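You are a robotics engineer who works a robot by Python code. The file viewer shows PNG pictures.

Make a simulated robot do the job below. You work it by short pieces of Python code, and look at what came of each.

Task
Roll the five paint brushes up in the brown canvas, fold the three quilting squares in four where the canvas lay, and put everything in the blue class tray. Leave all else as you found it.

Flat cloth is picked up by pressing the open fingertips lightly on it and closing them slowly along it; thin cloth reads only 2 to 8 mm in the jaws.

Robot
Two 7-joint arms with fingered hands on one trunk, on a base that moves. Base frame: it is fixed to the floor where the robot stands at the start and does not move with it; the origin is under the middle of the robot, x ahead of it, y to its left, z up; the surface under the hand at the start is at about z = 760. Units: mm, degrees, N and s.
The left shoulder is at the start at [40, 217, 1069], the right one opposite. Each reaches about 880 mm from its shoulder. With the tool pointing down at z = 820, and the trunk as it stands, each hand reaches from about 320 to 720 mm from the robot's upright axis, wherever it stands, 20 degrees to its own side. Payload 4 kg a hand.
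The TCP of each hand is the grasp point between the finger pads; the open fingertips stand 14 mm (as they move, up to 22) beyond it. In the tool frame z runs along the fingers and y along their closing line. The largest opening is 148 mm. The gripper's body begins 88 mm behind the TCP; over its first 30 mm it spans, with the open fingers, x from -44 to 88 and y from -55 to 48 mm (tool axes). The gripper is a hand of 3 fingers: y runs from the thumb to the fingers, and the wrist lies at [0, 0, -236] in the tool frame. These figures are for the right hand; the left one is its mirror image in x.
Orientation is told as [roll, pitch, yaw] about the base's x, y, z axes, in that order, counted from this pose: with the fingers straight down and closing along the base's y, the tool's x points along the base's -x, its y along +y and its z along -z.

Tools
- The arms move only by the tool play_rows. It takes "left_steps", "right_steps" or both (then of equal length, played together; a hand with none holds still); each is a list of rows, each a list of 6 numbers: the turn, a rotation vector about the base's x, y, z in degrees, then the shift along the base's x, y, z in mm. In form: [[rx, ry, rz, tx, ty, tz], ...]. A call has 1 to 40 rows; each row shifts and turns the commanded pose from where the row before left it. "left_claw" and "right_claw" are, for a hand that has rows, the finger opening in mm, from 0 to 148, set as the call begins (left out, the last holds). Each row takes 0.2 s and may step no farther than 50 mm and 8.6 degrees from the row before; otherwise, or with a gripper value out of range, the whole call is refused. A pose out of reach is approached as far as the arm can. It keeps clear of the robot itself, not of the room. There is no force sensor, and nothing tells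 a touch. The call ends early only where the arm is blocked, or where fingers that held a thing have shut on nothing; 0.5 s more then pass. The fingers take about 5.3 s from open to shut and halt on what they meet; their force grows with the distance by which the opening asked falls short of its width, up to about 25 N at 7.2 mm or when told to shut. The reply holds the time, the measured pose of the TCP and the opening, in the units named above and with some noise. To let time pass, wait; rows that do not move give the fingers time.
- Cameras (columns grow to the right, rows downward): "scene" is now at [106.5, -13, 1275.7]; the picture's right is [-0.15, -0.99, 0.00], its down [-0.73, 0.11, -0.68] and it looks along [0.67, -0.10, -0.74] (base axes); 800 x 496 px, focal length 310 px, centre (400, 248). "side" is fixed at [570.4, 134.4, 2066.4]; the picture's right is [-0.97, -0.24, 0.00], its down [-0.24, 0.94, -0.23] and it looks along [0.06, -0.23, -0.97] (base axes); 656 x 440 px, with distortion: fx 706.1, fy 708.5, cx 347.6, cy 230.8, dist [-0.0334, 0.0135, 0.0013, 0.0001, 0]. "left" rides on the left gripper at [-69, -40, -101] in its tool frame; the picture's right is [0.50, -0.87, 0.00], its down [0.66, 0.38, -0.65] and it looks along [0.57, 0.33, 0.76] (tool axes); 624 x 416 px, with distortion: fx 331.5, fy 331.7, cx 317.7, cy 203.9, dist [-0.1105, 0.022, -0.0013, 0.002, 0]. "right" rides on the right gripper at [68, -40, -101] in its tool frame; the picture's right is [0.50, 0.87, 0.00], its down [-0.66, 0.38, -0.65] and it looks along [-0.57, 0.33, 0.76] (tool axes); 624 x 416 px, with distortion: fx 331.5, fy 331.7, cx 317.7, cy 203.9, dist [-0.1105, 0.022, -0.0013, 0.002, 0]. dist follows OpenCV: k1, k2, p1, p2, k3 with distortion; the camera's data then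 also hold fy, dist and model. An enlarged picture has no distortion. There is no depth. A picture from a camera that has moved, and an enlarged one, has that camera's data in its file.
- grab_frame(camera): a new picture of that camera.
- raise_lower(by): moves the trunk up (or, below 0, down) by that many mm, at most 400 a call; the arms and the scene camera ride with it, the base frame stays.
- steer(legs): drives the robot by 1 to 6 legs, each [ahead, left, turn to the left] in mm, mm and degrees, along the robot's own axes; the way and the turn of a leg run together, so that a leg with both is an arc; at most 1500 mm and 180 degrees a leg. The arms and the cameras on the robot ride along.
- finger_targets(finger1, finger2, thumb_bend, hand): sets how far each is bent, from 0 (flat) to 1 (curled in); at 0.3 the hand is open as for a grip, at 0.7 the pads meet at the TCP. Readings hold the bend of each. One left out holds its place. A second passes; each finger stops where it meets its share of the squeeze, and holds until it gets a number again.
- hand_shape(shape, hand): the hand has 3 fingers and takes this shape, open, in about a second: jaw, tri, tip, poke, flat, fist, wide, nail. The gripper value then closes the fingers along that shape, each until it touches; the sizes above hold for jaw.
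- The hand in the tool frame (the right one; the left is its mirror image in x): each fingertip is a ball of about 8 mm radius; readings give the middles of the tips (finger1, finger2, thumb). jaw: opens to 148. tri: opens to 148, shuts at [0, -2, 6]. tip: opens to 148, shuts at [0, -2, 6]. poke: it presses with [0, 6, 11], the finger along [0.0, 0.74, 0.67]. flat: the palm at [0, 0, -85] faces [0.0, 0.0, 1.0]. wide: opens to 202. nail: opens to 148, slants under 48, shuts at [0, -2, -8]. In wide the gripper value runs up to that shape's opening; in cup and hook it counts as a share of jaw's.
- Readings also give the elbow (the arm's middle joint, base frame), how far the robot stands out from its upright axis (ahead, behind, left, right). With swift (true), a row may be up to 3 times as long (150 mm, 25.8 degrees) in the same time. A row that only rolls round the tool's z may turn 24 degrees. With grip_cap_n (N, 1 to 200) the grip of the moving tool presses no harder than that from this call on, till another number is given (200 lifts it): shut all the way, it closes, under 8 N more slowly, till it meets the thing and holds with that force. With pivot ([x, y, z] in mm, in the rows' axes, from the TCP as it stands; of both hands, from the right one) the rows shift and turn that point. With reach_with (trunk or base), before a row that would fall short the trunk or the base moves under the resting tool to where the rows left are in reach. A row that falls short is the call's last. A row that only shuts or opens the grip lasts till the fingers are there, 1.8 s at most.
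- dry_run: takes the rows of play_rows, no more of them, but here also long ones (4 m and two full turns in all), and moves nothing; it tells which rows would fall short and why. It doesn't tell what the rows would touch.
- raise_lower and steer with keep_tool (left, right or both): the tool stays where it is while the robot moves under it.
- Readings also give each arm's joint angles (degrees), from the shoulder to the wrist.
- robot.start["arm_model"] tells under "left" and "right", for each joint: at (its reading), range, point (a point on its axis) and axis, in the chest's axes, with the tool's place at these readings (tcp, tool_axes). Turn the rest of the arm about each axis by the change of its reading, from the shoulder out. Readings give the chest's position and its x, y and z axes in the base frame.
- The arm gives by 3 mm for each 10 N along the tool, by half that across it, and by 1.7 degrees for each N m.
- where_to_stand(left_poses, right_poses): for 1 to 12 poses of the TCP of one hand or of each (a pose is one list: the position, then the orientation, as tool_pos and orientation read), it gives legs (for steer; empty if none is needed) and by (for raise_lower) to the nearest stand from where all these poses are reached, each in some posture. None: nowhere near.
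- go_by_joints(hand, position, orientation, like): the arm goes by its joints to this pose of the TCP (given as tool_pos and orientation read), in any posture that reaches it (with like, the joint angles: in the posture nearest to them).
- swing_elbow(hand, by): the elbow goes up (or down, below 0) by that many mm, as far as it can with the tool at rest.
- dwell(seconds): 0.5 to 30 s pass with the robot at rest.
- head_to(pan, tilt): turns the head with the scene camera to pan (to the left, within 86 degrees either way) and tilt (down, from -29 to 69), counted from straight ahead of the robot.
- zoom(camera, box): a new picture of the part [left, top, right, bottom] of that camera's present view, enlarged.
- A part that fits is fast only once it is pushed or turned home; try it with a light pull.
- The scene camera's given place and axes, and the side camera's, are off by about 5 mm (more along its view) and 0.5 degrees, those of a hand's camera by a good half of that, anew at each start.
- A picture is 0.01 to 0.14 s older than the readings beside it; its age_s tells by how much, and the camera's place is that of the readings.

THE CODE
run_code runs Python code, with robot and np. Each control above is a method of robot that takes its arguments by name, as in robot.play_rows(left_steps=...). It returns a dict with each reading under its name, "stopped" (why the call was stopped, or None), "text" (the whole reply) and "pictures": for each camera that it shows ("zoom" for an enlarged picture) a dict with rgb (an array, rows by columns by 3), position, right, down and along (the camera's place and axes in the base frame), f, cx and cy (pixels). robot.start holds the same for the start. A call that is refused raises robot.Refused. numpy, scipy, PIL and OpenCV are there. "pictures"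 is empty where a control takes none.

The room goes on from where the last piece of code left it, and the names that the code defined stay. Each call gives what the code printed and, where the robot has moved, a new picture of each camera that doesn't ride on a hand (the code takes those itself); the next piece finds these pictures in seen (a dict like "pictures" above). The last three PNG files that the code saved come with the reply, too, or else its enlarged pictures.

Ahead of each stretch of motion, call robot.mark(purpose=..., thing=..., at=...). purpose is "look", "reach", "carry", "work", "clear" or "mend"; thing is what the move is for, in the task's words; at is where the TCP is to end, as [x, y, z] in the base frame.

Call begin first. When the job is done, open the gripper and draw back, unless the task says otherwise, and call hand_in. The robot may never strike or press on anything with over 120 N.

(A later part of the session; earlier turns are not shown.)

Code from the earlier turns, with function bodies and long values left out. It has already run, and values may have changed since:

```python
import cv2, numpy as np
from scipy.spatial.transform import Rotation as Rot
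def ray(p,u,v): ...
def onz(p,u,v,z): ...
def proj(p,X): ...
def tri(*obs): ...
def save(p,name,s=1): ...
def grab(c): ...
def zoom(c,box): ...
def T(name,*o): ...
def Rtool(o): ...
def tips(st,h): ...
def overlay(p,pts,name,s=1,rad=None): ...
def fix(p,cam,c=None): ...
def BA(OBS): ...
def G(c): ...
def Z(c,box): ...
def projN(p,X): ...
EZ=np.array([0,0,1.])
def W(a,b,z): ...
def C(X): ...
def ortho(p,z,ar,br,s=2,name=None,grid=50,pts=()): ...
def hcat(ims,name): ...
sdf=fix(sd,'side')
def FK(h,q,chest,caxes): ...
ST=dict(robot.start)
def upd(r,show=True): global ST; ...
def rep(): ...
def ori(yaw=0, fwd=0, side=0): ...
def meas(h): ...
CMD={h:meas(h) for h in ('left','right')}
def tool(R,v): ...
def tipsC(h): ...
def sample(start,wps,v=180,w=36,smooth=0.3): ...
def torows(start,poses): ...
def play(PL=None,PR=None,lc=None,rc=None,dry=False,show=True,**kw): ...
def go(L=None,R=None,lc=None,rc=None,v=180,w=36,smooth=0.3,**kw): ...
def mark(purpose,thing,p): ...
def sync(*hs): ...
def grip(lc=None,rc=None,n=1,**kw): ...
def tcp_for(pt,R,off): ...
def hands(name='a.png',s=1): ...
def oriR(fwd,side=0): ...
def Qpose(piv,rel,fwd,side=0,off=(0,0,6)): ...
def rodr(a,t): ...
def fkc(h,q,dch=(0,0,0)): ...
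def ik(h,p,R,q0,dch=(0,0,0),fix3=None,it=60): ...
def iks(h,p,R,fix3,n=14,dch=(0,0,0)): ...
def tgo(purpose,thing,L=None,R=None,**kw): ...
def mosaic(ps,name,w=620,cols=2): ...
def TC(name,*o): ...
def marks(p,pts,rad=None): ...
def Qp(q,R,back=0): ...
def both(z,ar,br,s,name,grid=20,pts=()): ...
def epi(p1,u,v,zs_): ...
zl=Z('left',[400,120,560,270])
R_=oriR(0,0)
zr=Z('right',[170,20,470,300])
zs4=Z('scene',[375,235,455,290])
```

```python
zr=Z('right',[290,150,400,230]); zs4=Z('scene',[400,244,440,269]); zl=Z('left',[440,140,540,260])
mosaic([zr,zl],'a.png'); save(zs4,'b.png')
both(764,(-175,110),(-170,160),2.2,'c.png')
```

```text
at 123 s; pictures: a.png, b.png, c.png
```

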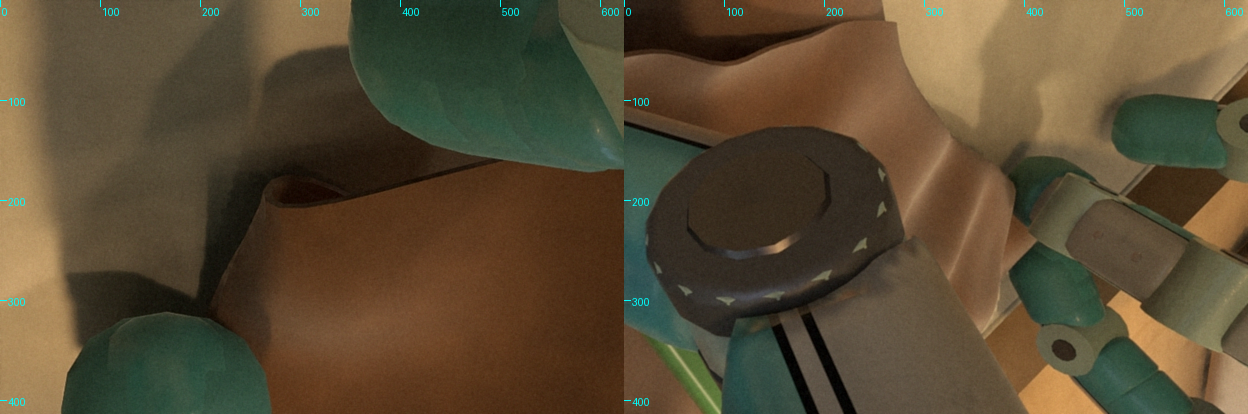

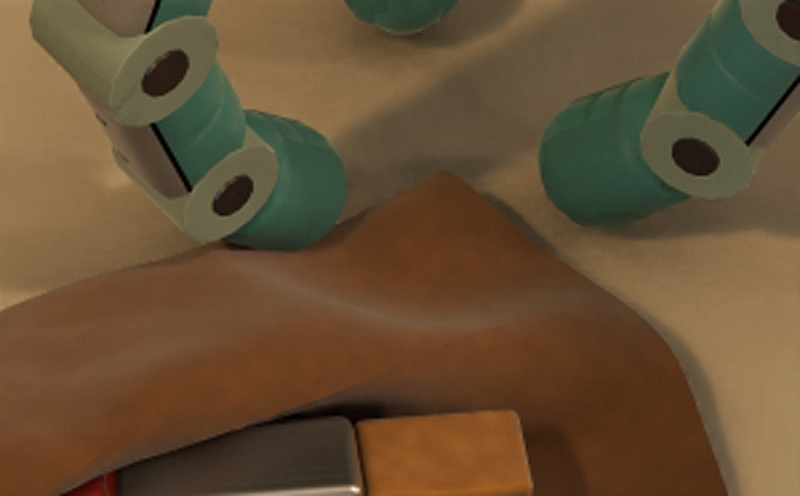

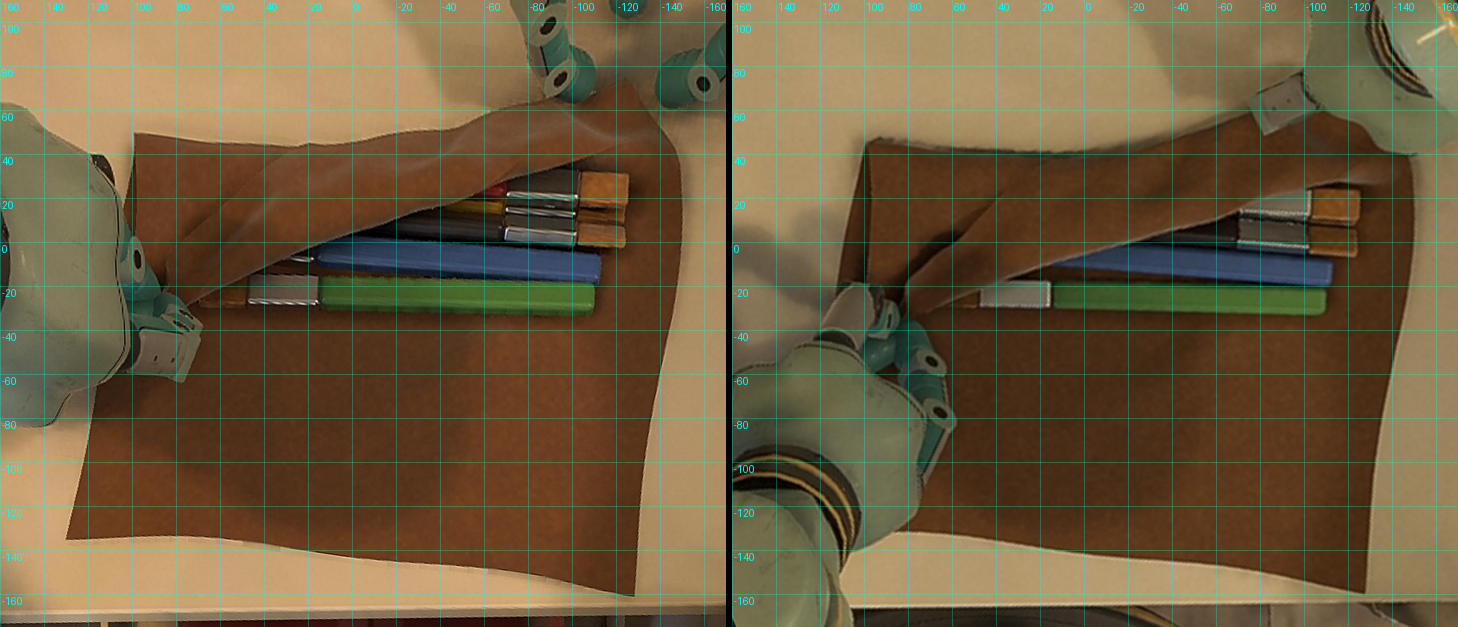

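```python
sync('right')
R_=ori(73)
q=np.array([62.,-122,767.8])
tgo('mend','brown canvas',None,[Qp((79,-123,790),ori(84))+(45,),Qp(q+[0,0,24],R_)+(45,),Qp(q,R_)+(25,)],rc=36)
save(Z('right',[170,20,470,300]),'c.png')
grip(rc=0,n=9)
print(ST['right_fingertips'])
zr=Z('right',[200,70,440,260]); zs4=Z('scene',[375,235,455,290]); save(zr,'a.png',1.4); save(zs4,'b.png')
```

```text
right [  61.9 -122.   775. ] err [-0.1 -0.   1.2] [-0.3  0.1  0.2] grip 35.4 tipz [769.  769.8 768.8] q [  92   26 -104   88 -115   92   51] elb [ -97. -345. 1075.]
right [  62.3 -121.6  775.3] err [0.3 0.4 1.5] [-0.2 -0.   0.1] grip 0.0 tipz [771.7 769.4 767.9] q [  92   25 -104   88 -115   92   51] elb [ -97. -345. 1075.]
[[5.2, 4.5, 3.6], [-9.7, 5.6, 5.9], [-0.7, -5.8, 7.4]]
at 129 s; pictures: scene, side, c.png, a.png, b.png
```

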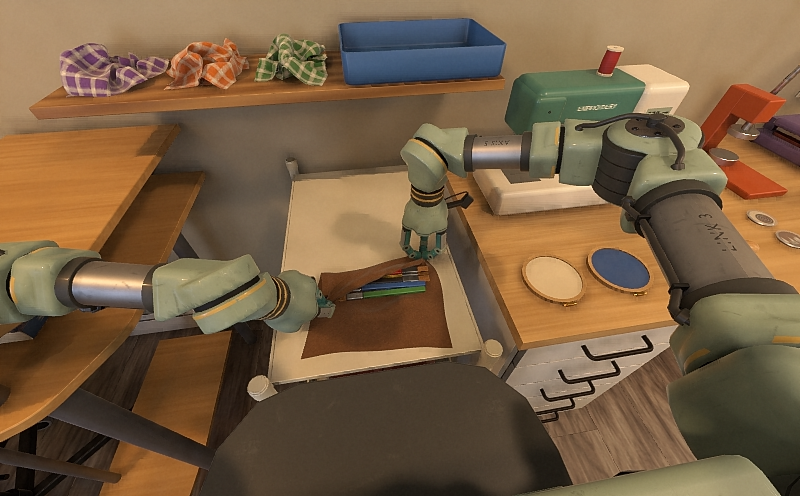

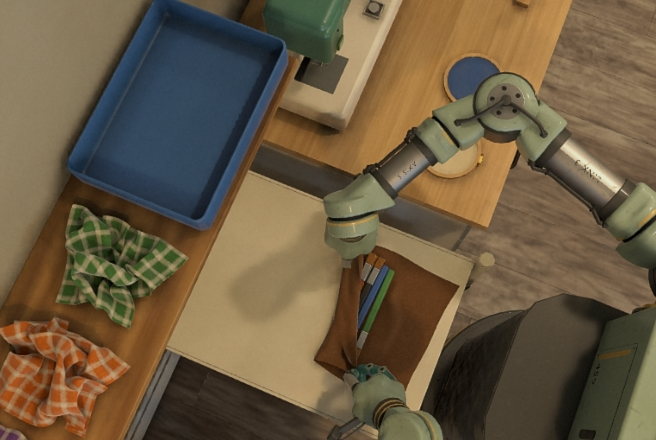

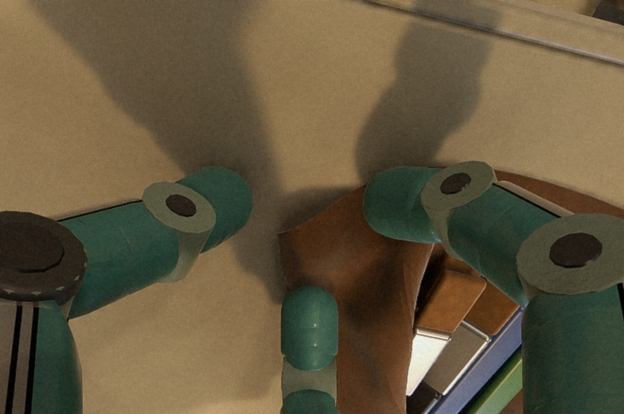

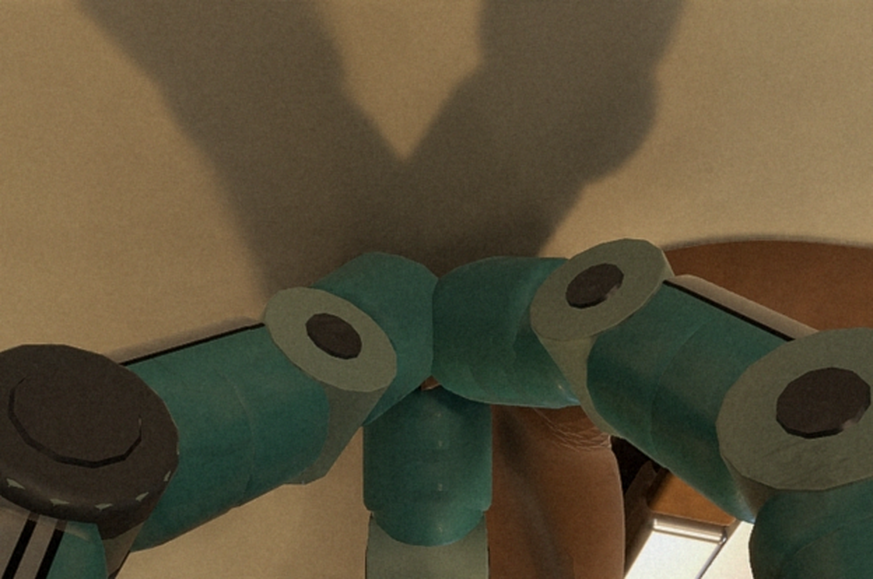

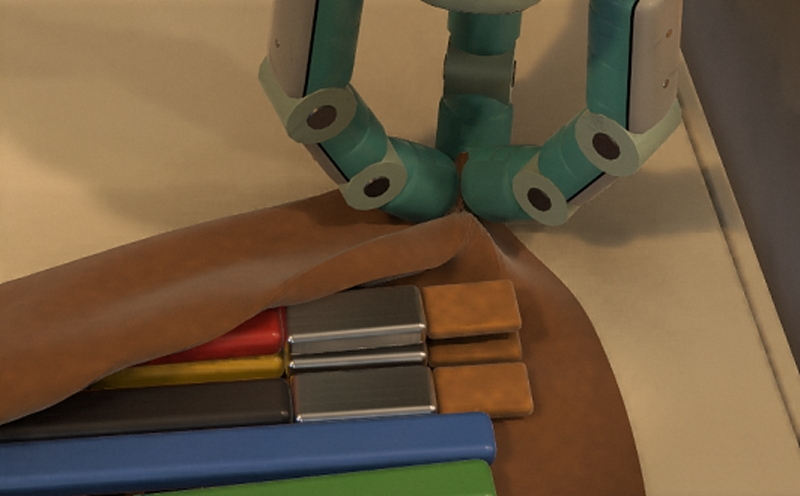

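```python
tgo('mend','brown canvas',None,[Qp((56,-123,785),ori(76))+(25,),Qp((38,-125,805),oriR(3,4))+(30,)])
zr=Z('right',[170,20,470,300]); zs4=Z('scene',[365,225,465,295]); save(zr,'a.png',1.2); save(zs4,'b.png'); save(Z('left',[400,100,580,300]),'c.png')
```

```text
right [  37.4 -125.9  810.5] err [-0.3 -0.5 -0.5] [ 0.1  0.1 -0.2] grip 0.0 tipz [806.3 805.5 803.5] q [  96   32 -102  100 -115   90   44] elb [-115. -383. 1095.]
at 132 s; pictures: scene, side, a.png, b.png, c.png
```

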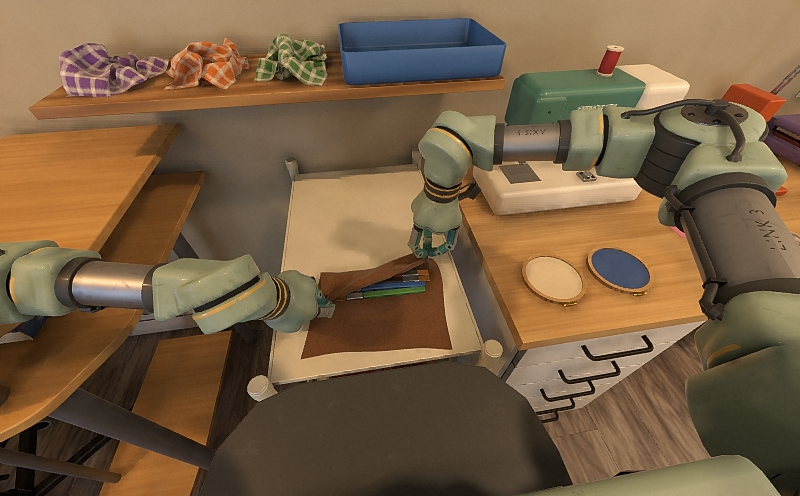

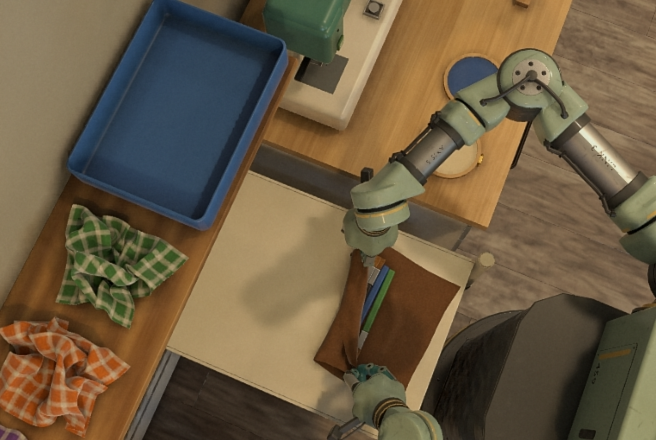

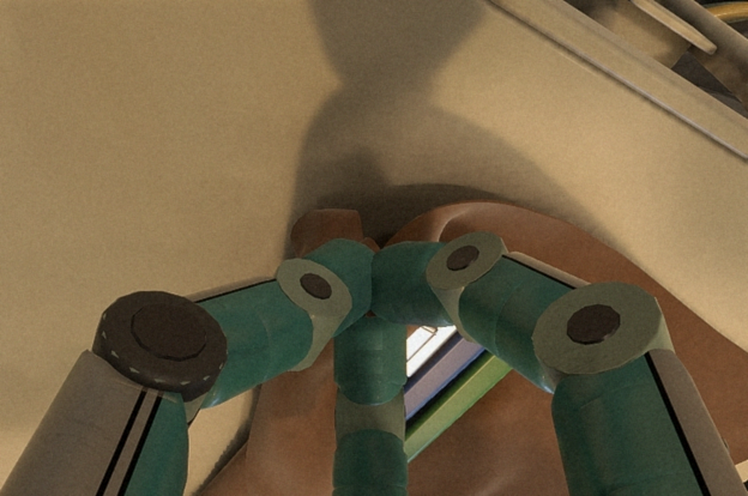

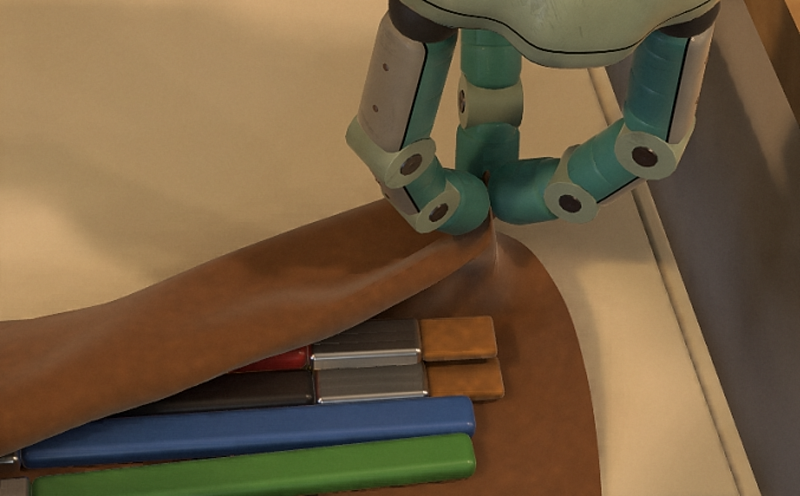

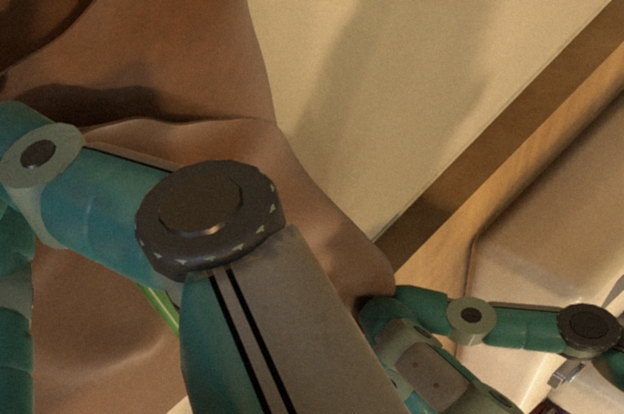

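```python
tgo('mend','brown canvas',None,[Qp((20,-128,805),oriR(8,6))+(30,),Qp((4,-130,794),oriR(12,8))+(25,)])
zr=Z('right',[170,0,470,280]); zs4=Z('scene',[365,225,465,295]); zd5=Z('side',[325,225,400,300]); save(zr,'a.png',1.2); mosaic([zs4,zd5],'b.png'); zl=Z('left',[400,100,580,300]); save(zl,'c.png')
```

```text
right [   2.8 -130.8  799.7] err [ 0.1  0.  -0.1] [-0.   0.2  0.3] grip 0.0 tipz [794.6 794.5 793.8] q [  93   39 -103  117 -127   83   58] elb [-137. -423. 1083.]
at 137 s; pictures: scene, side, a.png, b.png, c.png
```

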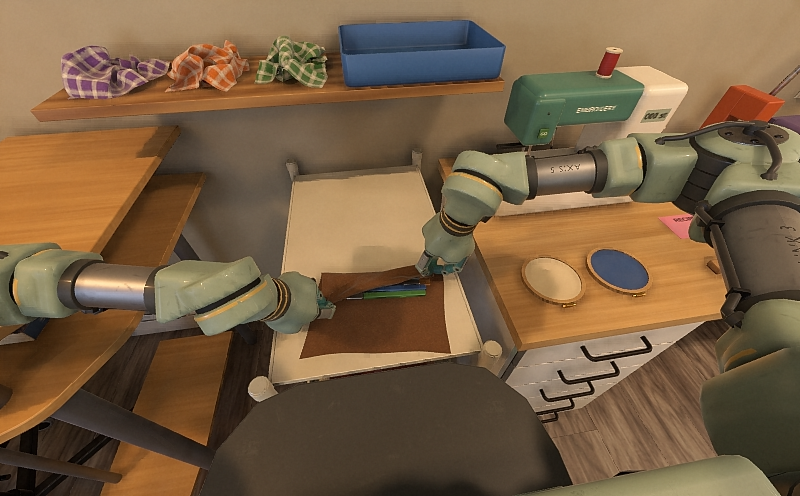

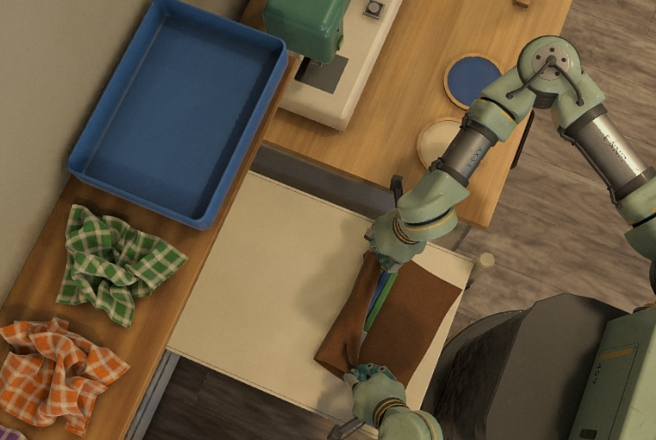

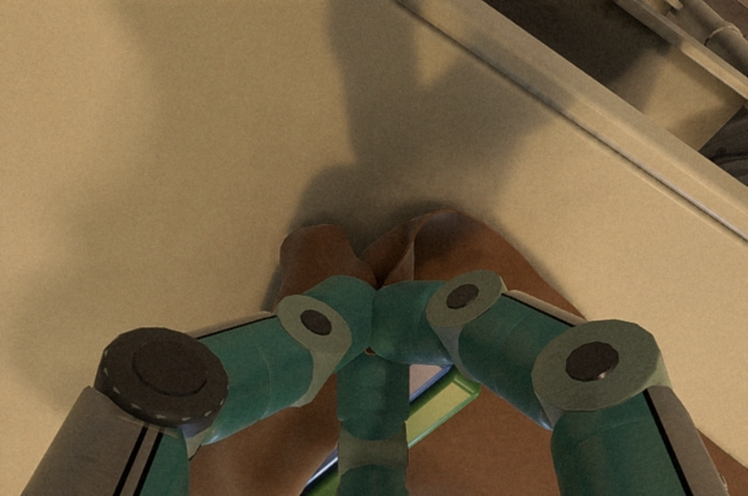

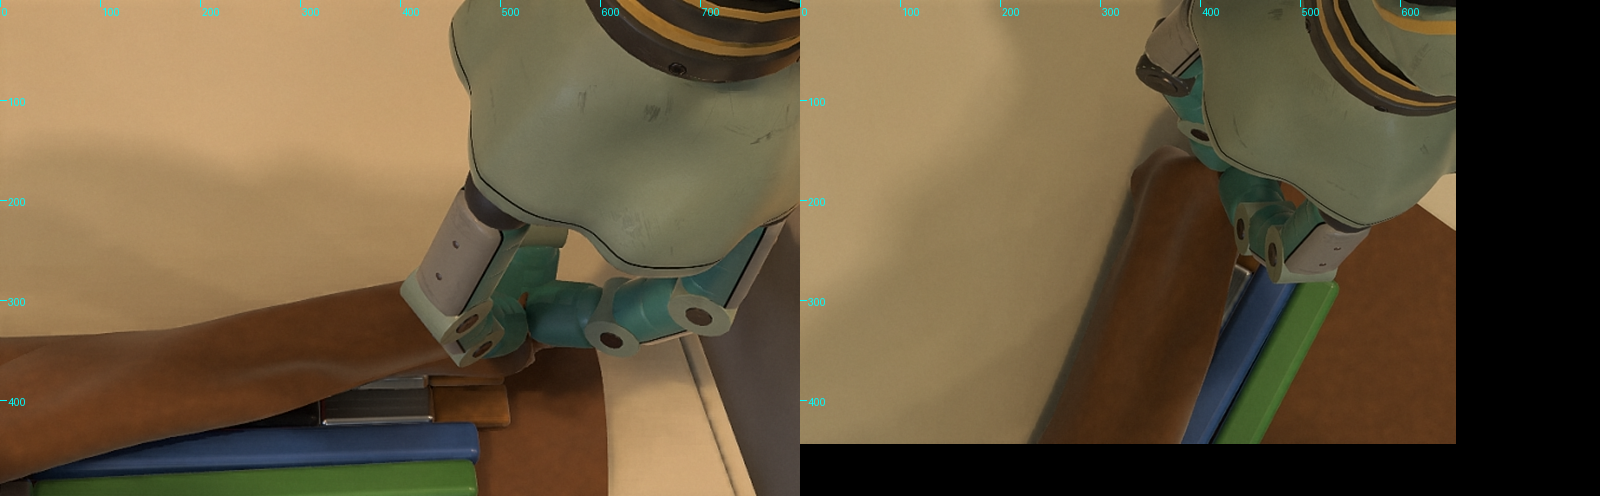

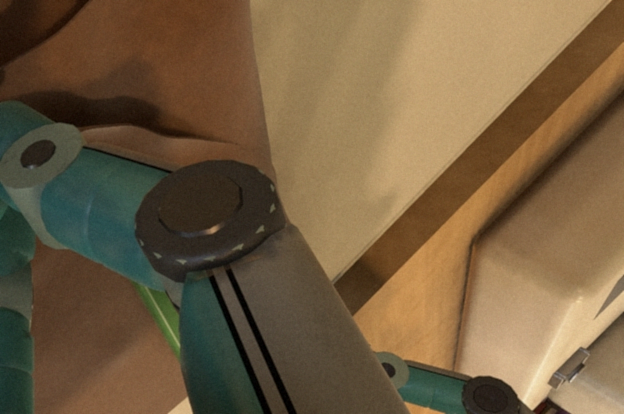

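```python
zr=Z('right',[200,90,380,210]); save(zr,'a.png',1.5)
both(772,(-80,80),(-170,130),2.5,'c.png')
for z in (762,770,778,786): print(z,C(onz(zr,*proj(zr,onz(G('right'),255,140,z)),z)))
```

```text
762 [  38.6 -104.8  762. ]
770 [  37.5 -111.2  770. ]
778 [  36.5 -117.7  778. ]
786 [  35.4 -124.1  786. ]
at 137 s; pictures: a.png, c.png
```

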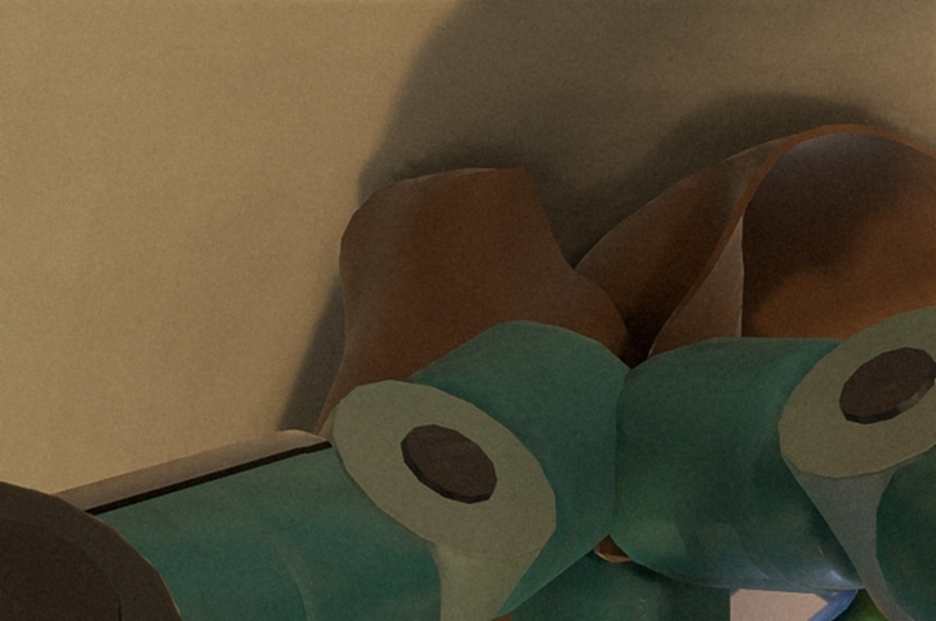

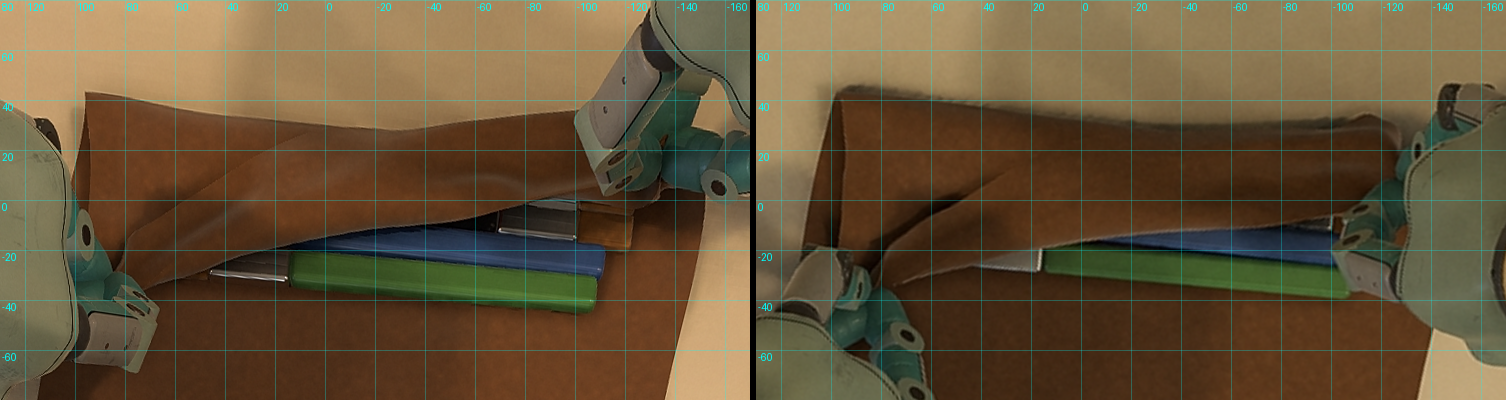

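```python
tgo('mend','brown canvas',None,[Qp((3,-130,792),oriR(12,8))+(4,),('wait',0.4),Qp((10,-130,812),oriR(6,8))+(35,),Qp((24,-126,826),oriR(0,8))+(40,)],rc=36)
zr=Z('right',[190,50,450,260]); zs4=Z('scene',[375,245,455,295]); zd5=Z('side',[335,230,400,290]); save(zr,'a.png',1.4); mosaic([zs4,zd5],'b.png'); zl=Z('left',[400,100,560,280]); save(zl,'c.png')
```

```text
right [  23.8 -127.   832. ] err [-0.2 -0.2  0.1] [-0.2  0.1  0.2] grip 36.3 tipz [823.  828.9 825.6] q [  97   34 -100  101 -109   90   41] elb [-123. -398. 1103.]
at 142 s; pictures: scene, side, a.png, b.png, c.png
```

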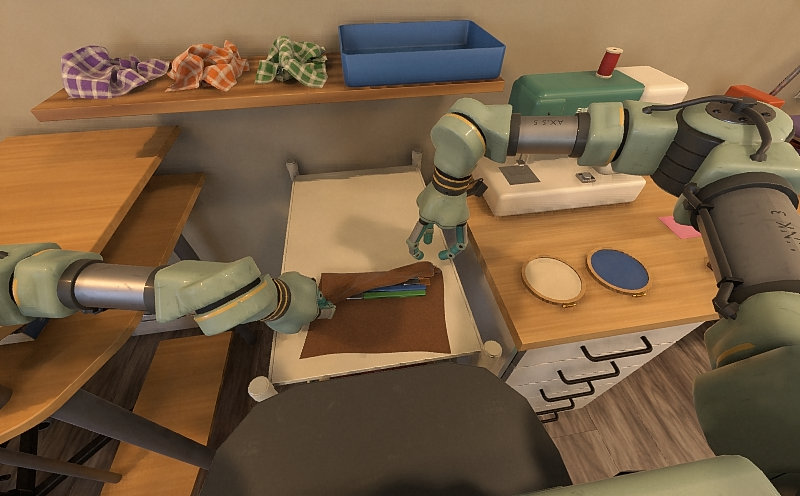

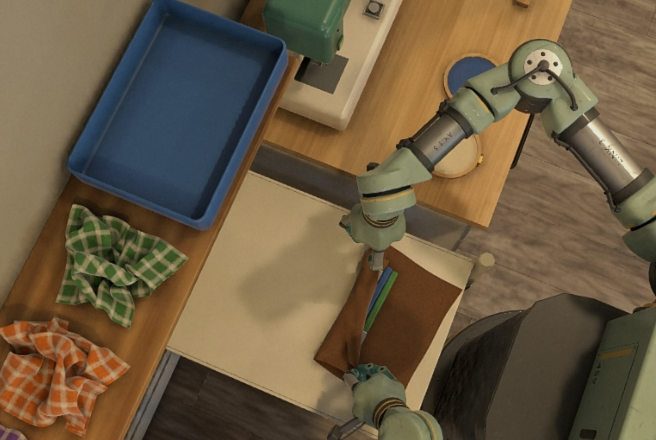

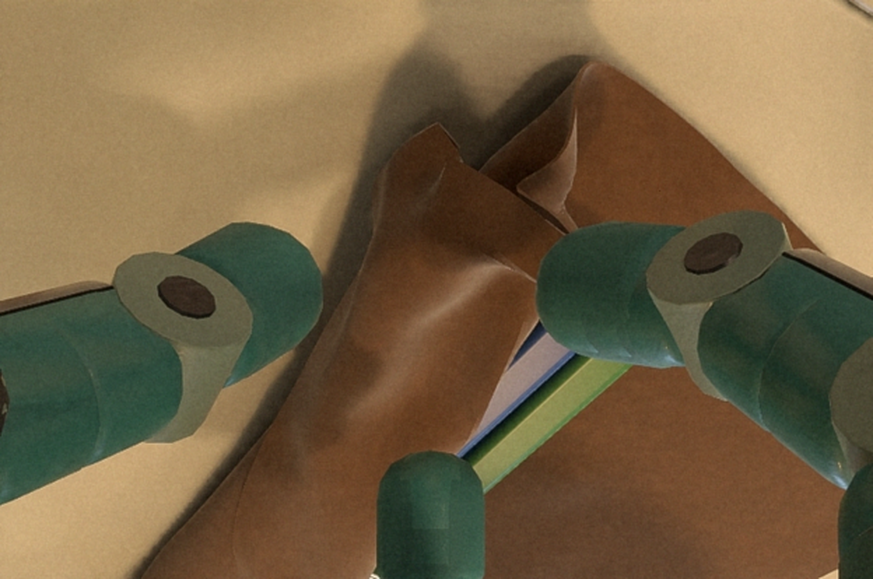

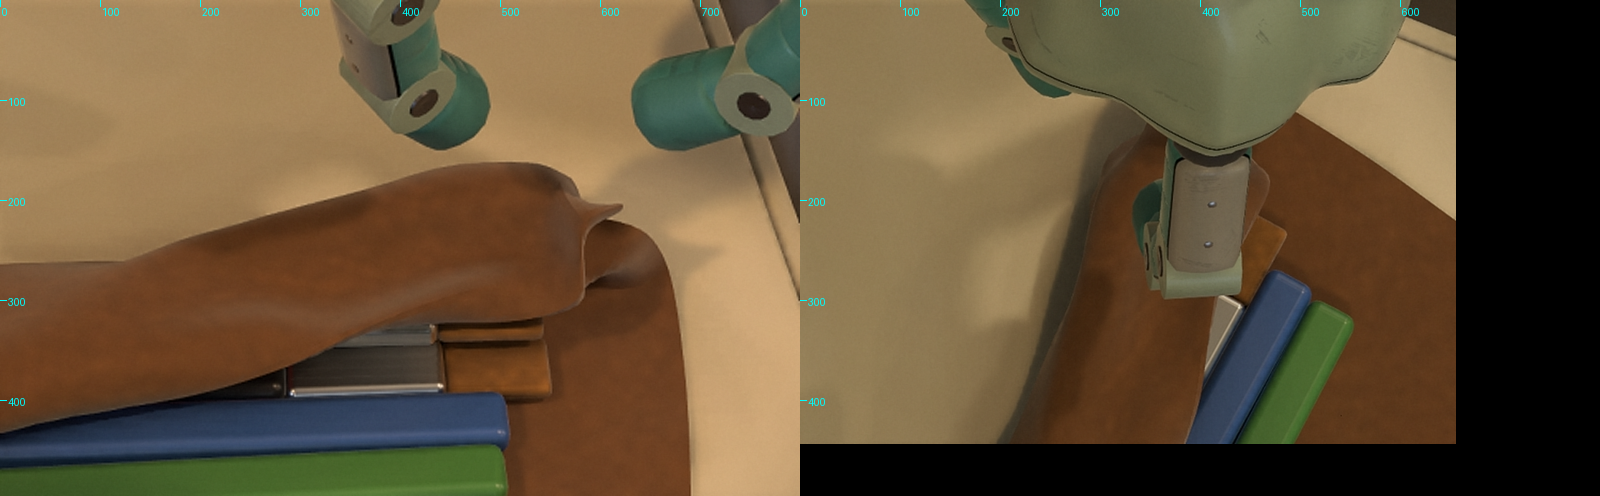

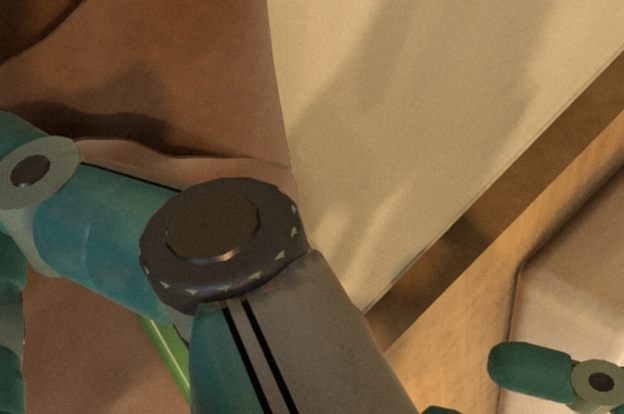

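```python
k=1.4
c1=TC('tip',(zr,438/k,124/k),(zs4,623,206))
TC('notch',(zr,462/k,162/k),(zs4,585,235))
TC('side low',(zr,565/k,235/k),(zs4,583,295))
for u,v in [(385,172),(372,235),(330,320),(280,420)]:
    print((u,v),[ (C(onz(zr,u/k,v/k,z)).round().tolist(), proj(zs4,onz(zr,u/k,v/k,z)).round().tolist(), proj(zd5,onz(zr,u/k,v/k,z)).round().tolist()) for z in (770,780,790)])
```

```text
tip [  28.3 -140.7  776.4] [7.2, 7.2]
notch [  21.7 -133.   774. ] [5.0, 5.0]
side low [   0.1 -129.6  779.2] [2.3, 2.3]
(385, 172) [([35.0, -117.0, 770.0], [478.0, 194.0], [296.0, 171.0]), ([37.0, -123.0, 780.0], [506.0, 155.0], [300.0, 138.0]), ([39.0, -129.0, 790.0], [536.0, 115.0], [304.0, 105.0])]
(372, 235) [([31.0, -103.0, 770.0], [414.0, 216.0], [288.0, 229.0]), ([33.0, -110.0, 780.0], [447.0, 175.0], [292.0, 193.0]), ([35.0, -117.0, 790.0], [480.0, 133.0], [297.0, 156.0])]
(330, 320) [([30.0, -77.0, 770.0], [296.0, 234.0], [253.0, 324.0]), ([32.0, -85.0, 780.0], [335.0, 192.0], [259.0, 282.0]), ([34.0, -94.0, 790.0], [376.0, 149.0], [266.0, 240.0])]
(280, 420) [([28.0, -39.0, 770.0], [120.0, 260.0], [200.0, 465.0]), ([31.0, -50.0, 780.0], [171.0, 216.0], [210.0, 414.0]), ([33.0, -61.0, 790.0], [222.0, 172.0], [220.0, 362.0])]
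at 142 s; pictures: none, as the robot has not moved
```

```python
for z in (765,775,785,795): print(z,'scene tip->',C(onz(zs4,623,206,z)),proj(zr,onz(zs4,623,206,z))*k,'| right tip->',C(onz(zr,438/k,124/k,z)),proj(zs4,onz(zr,438/k,124/k,z)),proj(zd5,onz(zr,438/k,124/k,z)))
z6=Z('right',[285,70,385,150]); z7=Z('scene',[418,254,450,274]); mosaic([z6,z7],'a.png')
```

```text
765 scene tip-> [  31.4 -148.7  765. ] [483.8  26.1] | right tip-> [  29.9 -128.5  765. ] [532.8 222. ] [332.5 142.7]
775 scene tip-> [  23.5 -145.9  775. ] [514.6  87.9] | right tip-> [  31.9 -133.6  775. ] [557.6 182.5] [334.2 113. ]
785 scene tip-> [  15.6 -143.2  785. ] [546.3 151.8] | right tip-> [  33.9 -138.7  785. ] [582.7 142.3] [335.9  83. ]
795 scene tip-> [   7.7 -140.5  795. ] [579.2 217.8] | right tip-> [  35.9 -143.8  795. ] [608.3 101.4] [337.5  52.5]
at 142 s; pictures: a.png
```

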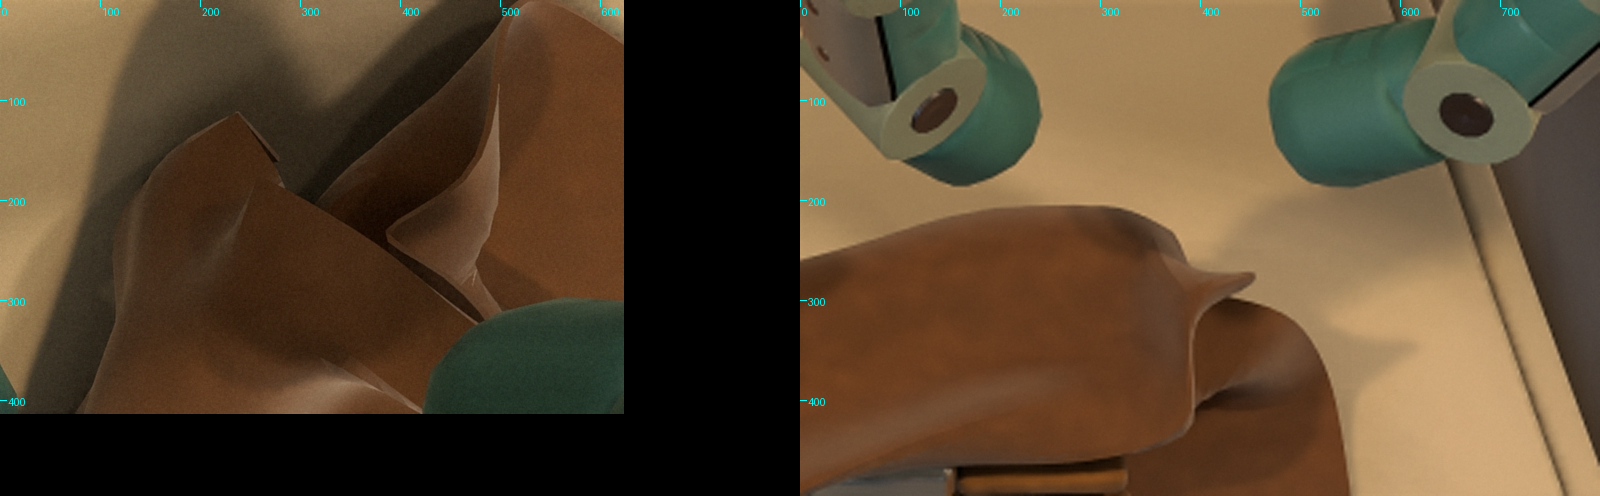

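```python
def lean(ang,tau,dyaw=0):
    """thumb points along cart angle ang (+dyaw); the wrist leans by tau toward ang"""
    u=np.array([np.cos(np.radians(ang)),np.sin(np.radians(ang)),0])
    return Rot.from_rotvec(np.cross(EZ,u)*np.radians(tau))*ori(ang+90+dyaw), u
R_,u=lean(-55,38); tip=np.array([32,-133.5,775.])
q=np.r_[(tip+14*u)[:2],783.5]
print(q+tool(R_,[[18,10.5,0],[-18,10.5,0],[0,-21,0]]))
tgo('mend','brown canvas',None,[Qp(q+[0,0,22],R_)+(60,),Qp(q,R_)+(40,)],rc=27)
zr=Z('right',[190,70,450,280]); zs4=Z('scene',[385,245,465,295]); save(zr,'a.png',1.4); save(zs4,'b.png')
```

```text
[[  20.5 -148.5  790. ]
 [  50.  -127.9  790. ]
 [  49.5 -158.5  770.6]]
right [  42.  -147.3  787.8] err [-0.2  0.6 -0.4] [0.1 0.1 0.1] grip 26.7 tipz [789.3 789.6 770.4] q [ 82  34 -94  67 -85 100  52] elb [-123. -394. 1026.]
at 146 s; pictures: scene, side, a.png, b.png
```

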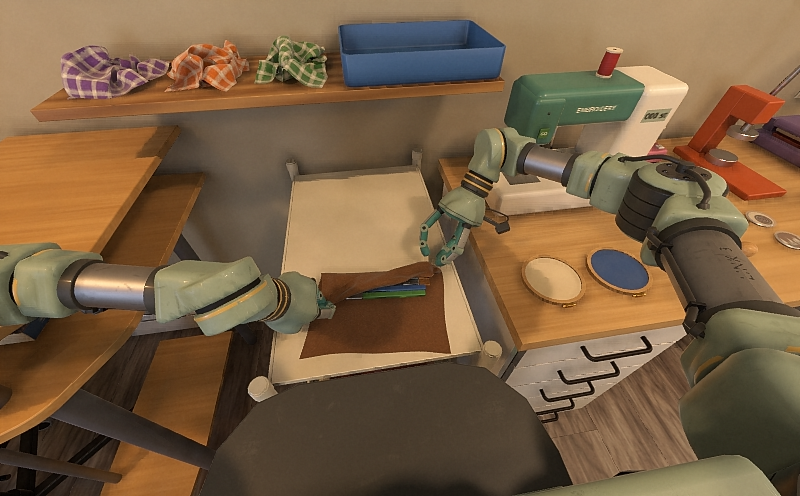

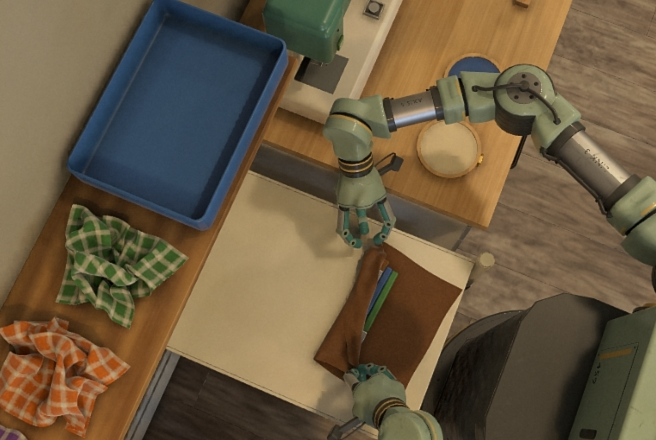

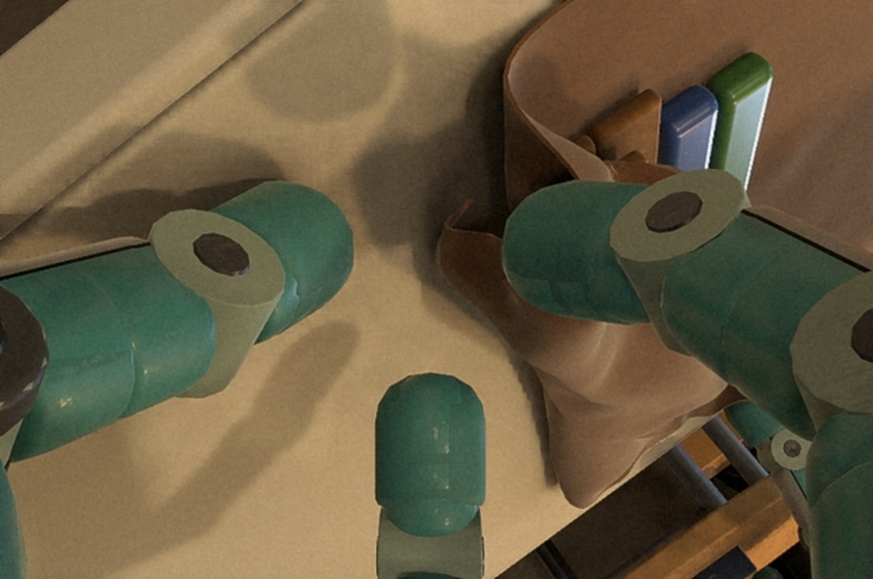

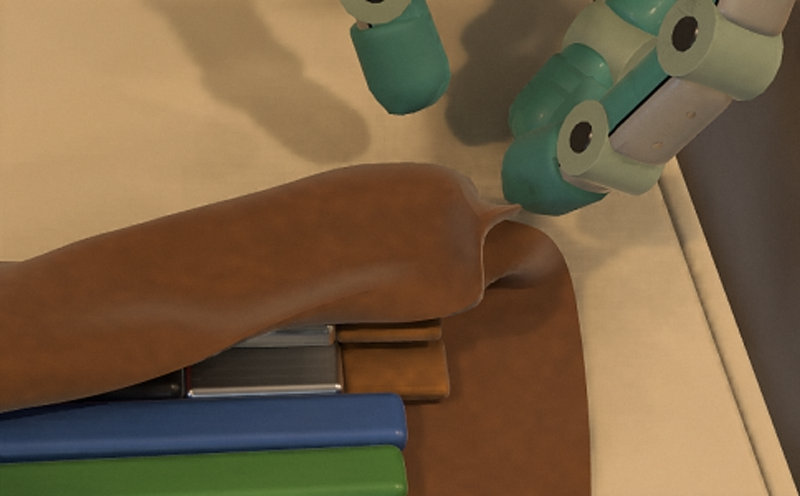

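```python
z8=Z('right',[300,110,400,230]); save(z8,'a.png',1.6)
k=1.4
TC('tip',(zr,472/k,199/k),(z6,278,160))
TC('vertex',(zr,445/k,226/k),(z6,238,113))
TC('vertex b',(zr,438/k,255/k),(z6,238,113))
TC('notch',(zr,500/k,238/k),(z6,283,185))
zd5=Z('side',[345,232,400,275]); save(zd5,'b.png',1.4)
```

```text
tip [  23.2 -124.   761. ] [0.3, 0.3]
vertex [  30.2 -128.6  764.7] [0.3, 0.3]
vertex b [  32.8 -131.9  770.6] [1.8, 1.8]
notch [  24.2 -127.9  772.5] [0.3, 0.3]
at 146 s; pictures: a.png, b.png
```

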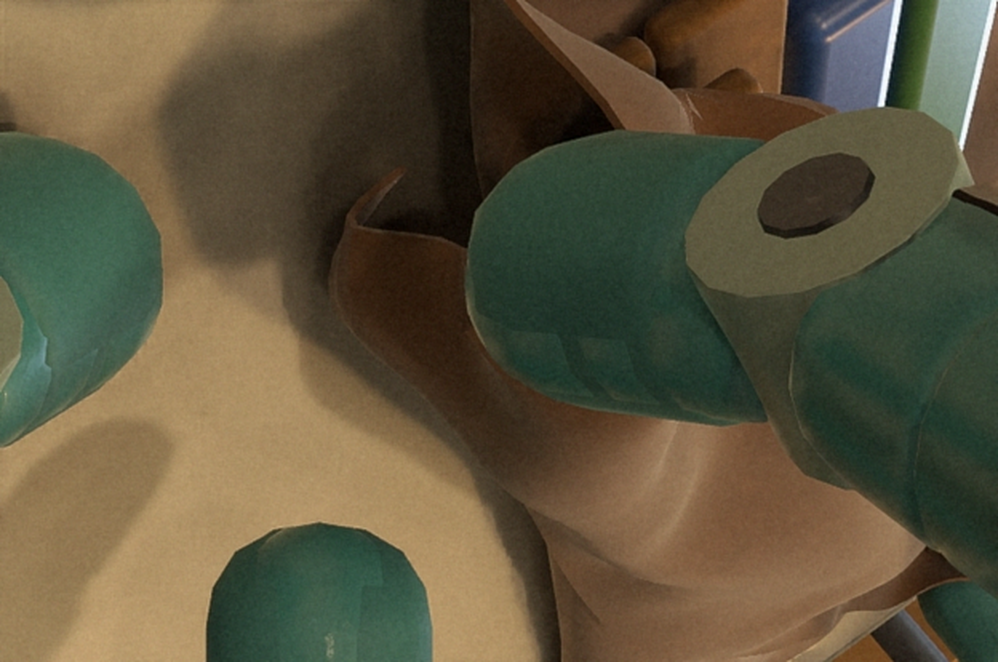

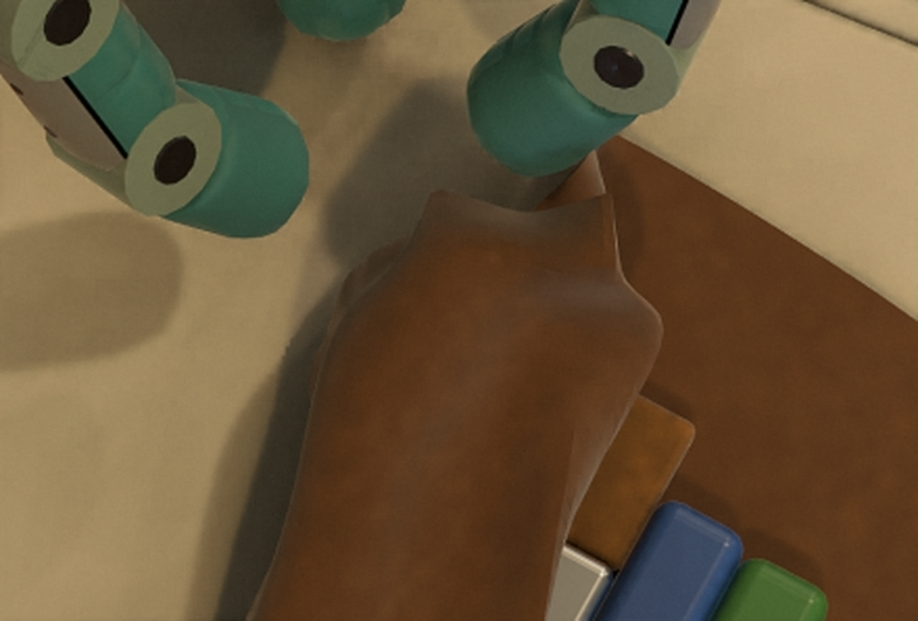

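```python
R_,u=lean(-88,43,-60)
offs=tool(R_,[[16.5,9.5,0],[-16.5,9.5,0],[0,-19,0]]); print(offs)
def Qth(t): return Qp(np.array(t,float)-offs[2],R_)
tgo('mend','brown canvas',None,[Qth((30,-158,771))+(30,),Qth((20,-136,769))+(25,),Qth((19.5,-128,768.8))+(15,),Qth((22,-115,769))+(15,)],rc=22,w=30)
print(tipsC('right'))
zr=Z('right',[190,70,450,280]); zd5=Z('side',[345,228,405,275]); save(zr,'a.png',1.4); save(zd5,'b.png',1.3)
```

```text
[[ -0.5  13.9  13. ]
 [ 16.7  -6.4  -6.5]
 [-16.2  -7.5  -6.5]]
right [  37.4 -112.2  780.4] err [-0.9 -0.7  0.5] [ 0.  -0.   0.3] grip 21.8 tipz [789.4 769.3 769.5] q [ 76  45 -89  92 -81  64 163] elb [-168. -453. 1002.]
[[  37.2  -93.7  789.4]
 [  53.5 -114.3  769.3]
 [  22.1 -115.5  769.5]]
at 152 s; pictures: scene, side, a.png, b.png
```

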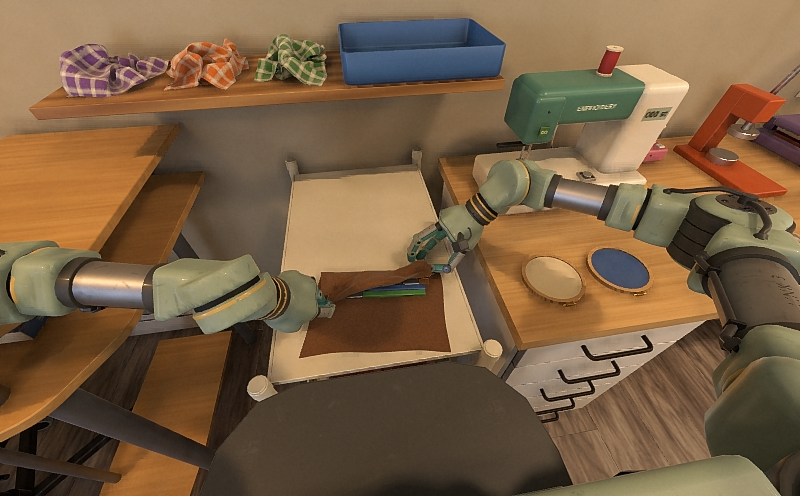

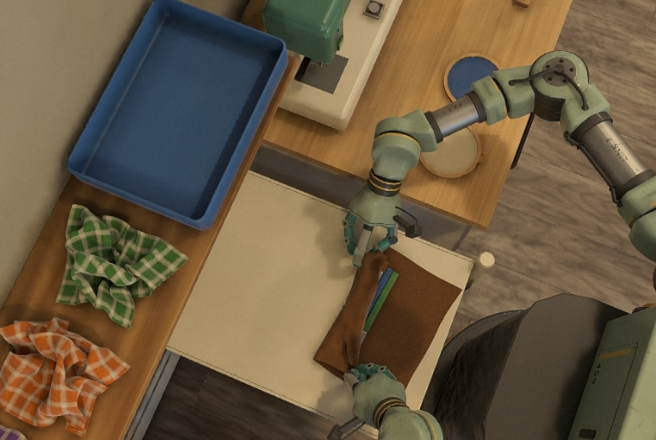

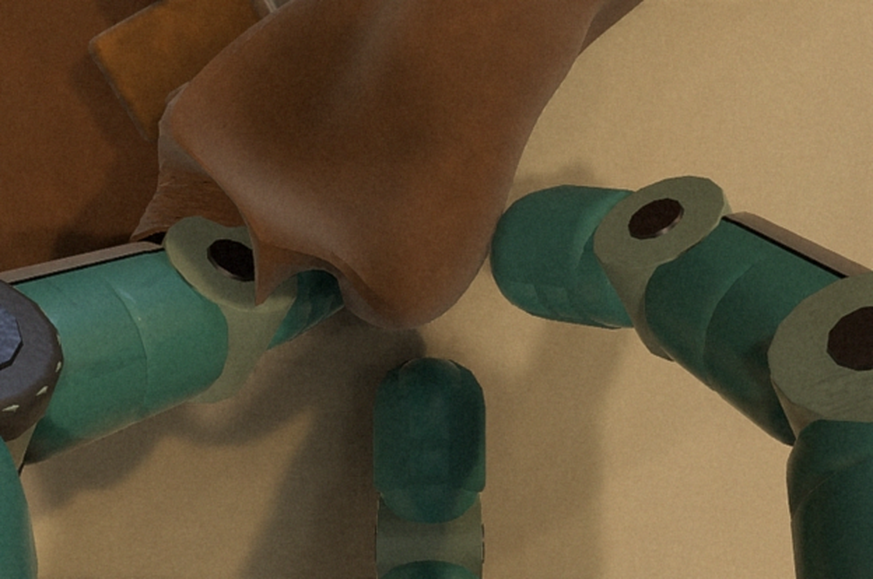

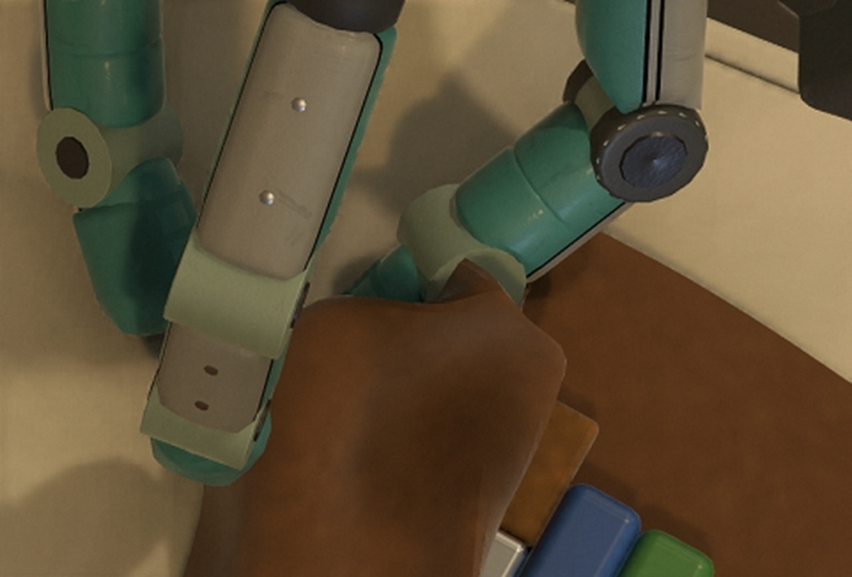

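```python
p,R_=CMD['right']
mark('mend','brown canvas',p)
go(R=[(p+[-4,1,0],None,6),('wait',0.6)],rc=0,smooth=0.05)
save(Z('right',[190,70,450,280]),'c.png')
Rm=Rot.from_euler('y',-12,degrees=True)*lean(-90,30,-50)[0]
tgo('mend','brown canvas',None,[Qp((33,-112,795),R_)+(25,),Qp((15,-120,820),Rm)+(35,)])
save(Z('right',[130,20,500,300]),'a.png',1.2); save(Z('scene',[295,225,470,325]),'b.png')
```

```text
right [  34.  -111.5  779.4] err [-0.4 -0.9 -0.5] [ 0.1 -0.1  0.4] grip 0.0 tipz [778.2 771.5 770.7] q [ 76  46 -89  92 -81  63 164] elb [-170. -455. 1001.]
right [  13.2 -123.5  825.1] err [-0.7 -0.5  0. ] [-0.2  0.1  0.1] grip 0.0 tipz [822.  819.  814.5] q [  66   47  -64  114 -122   85  173] elb [-190. -465.  971.]
at 158 s; pictures: scene, side, c.png, a.png, b.png
```

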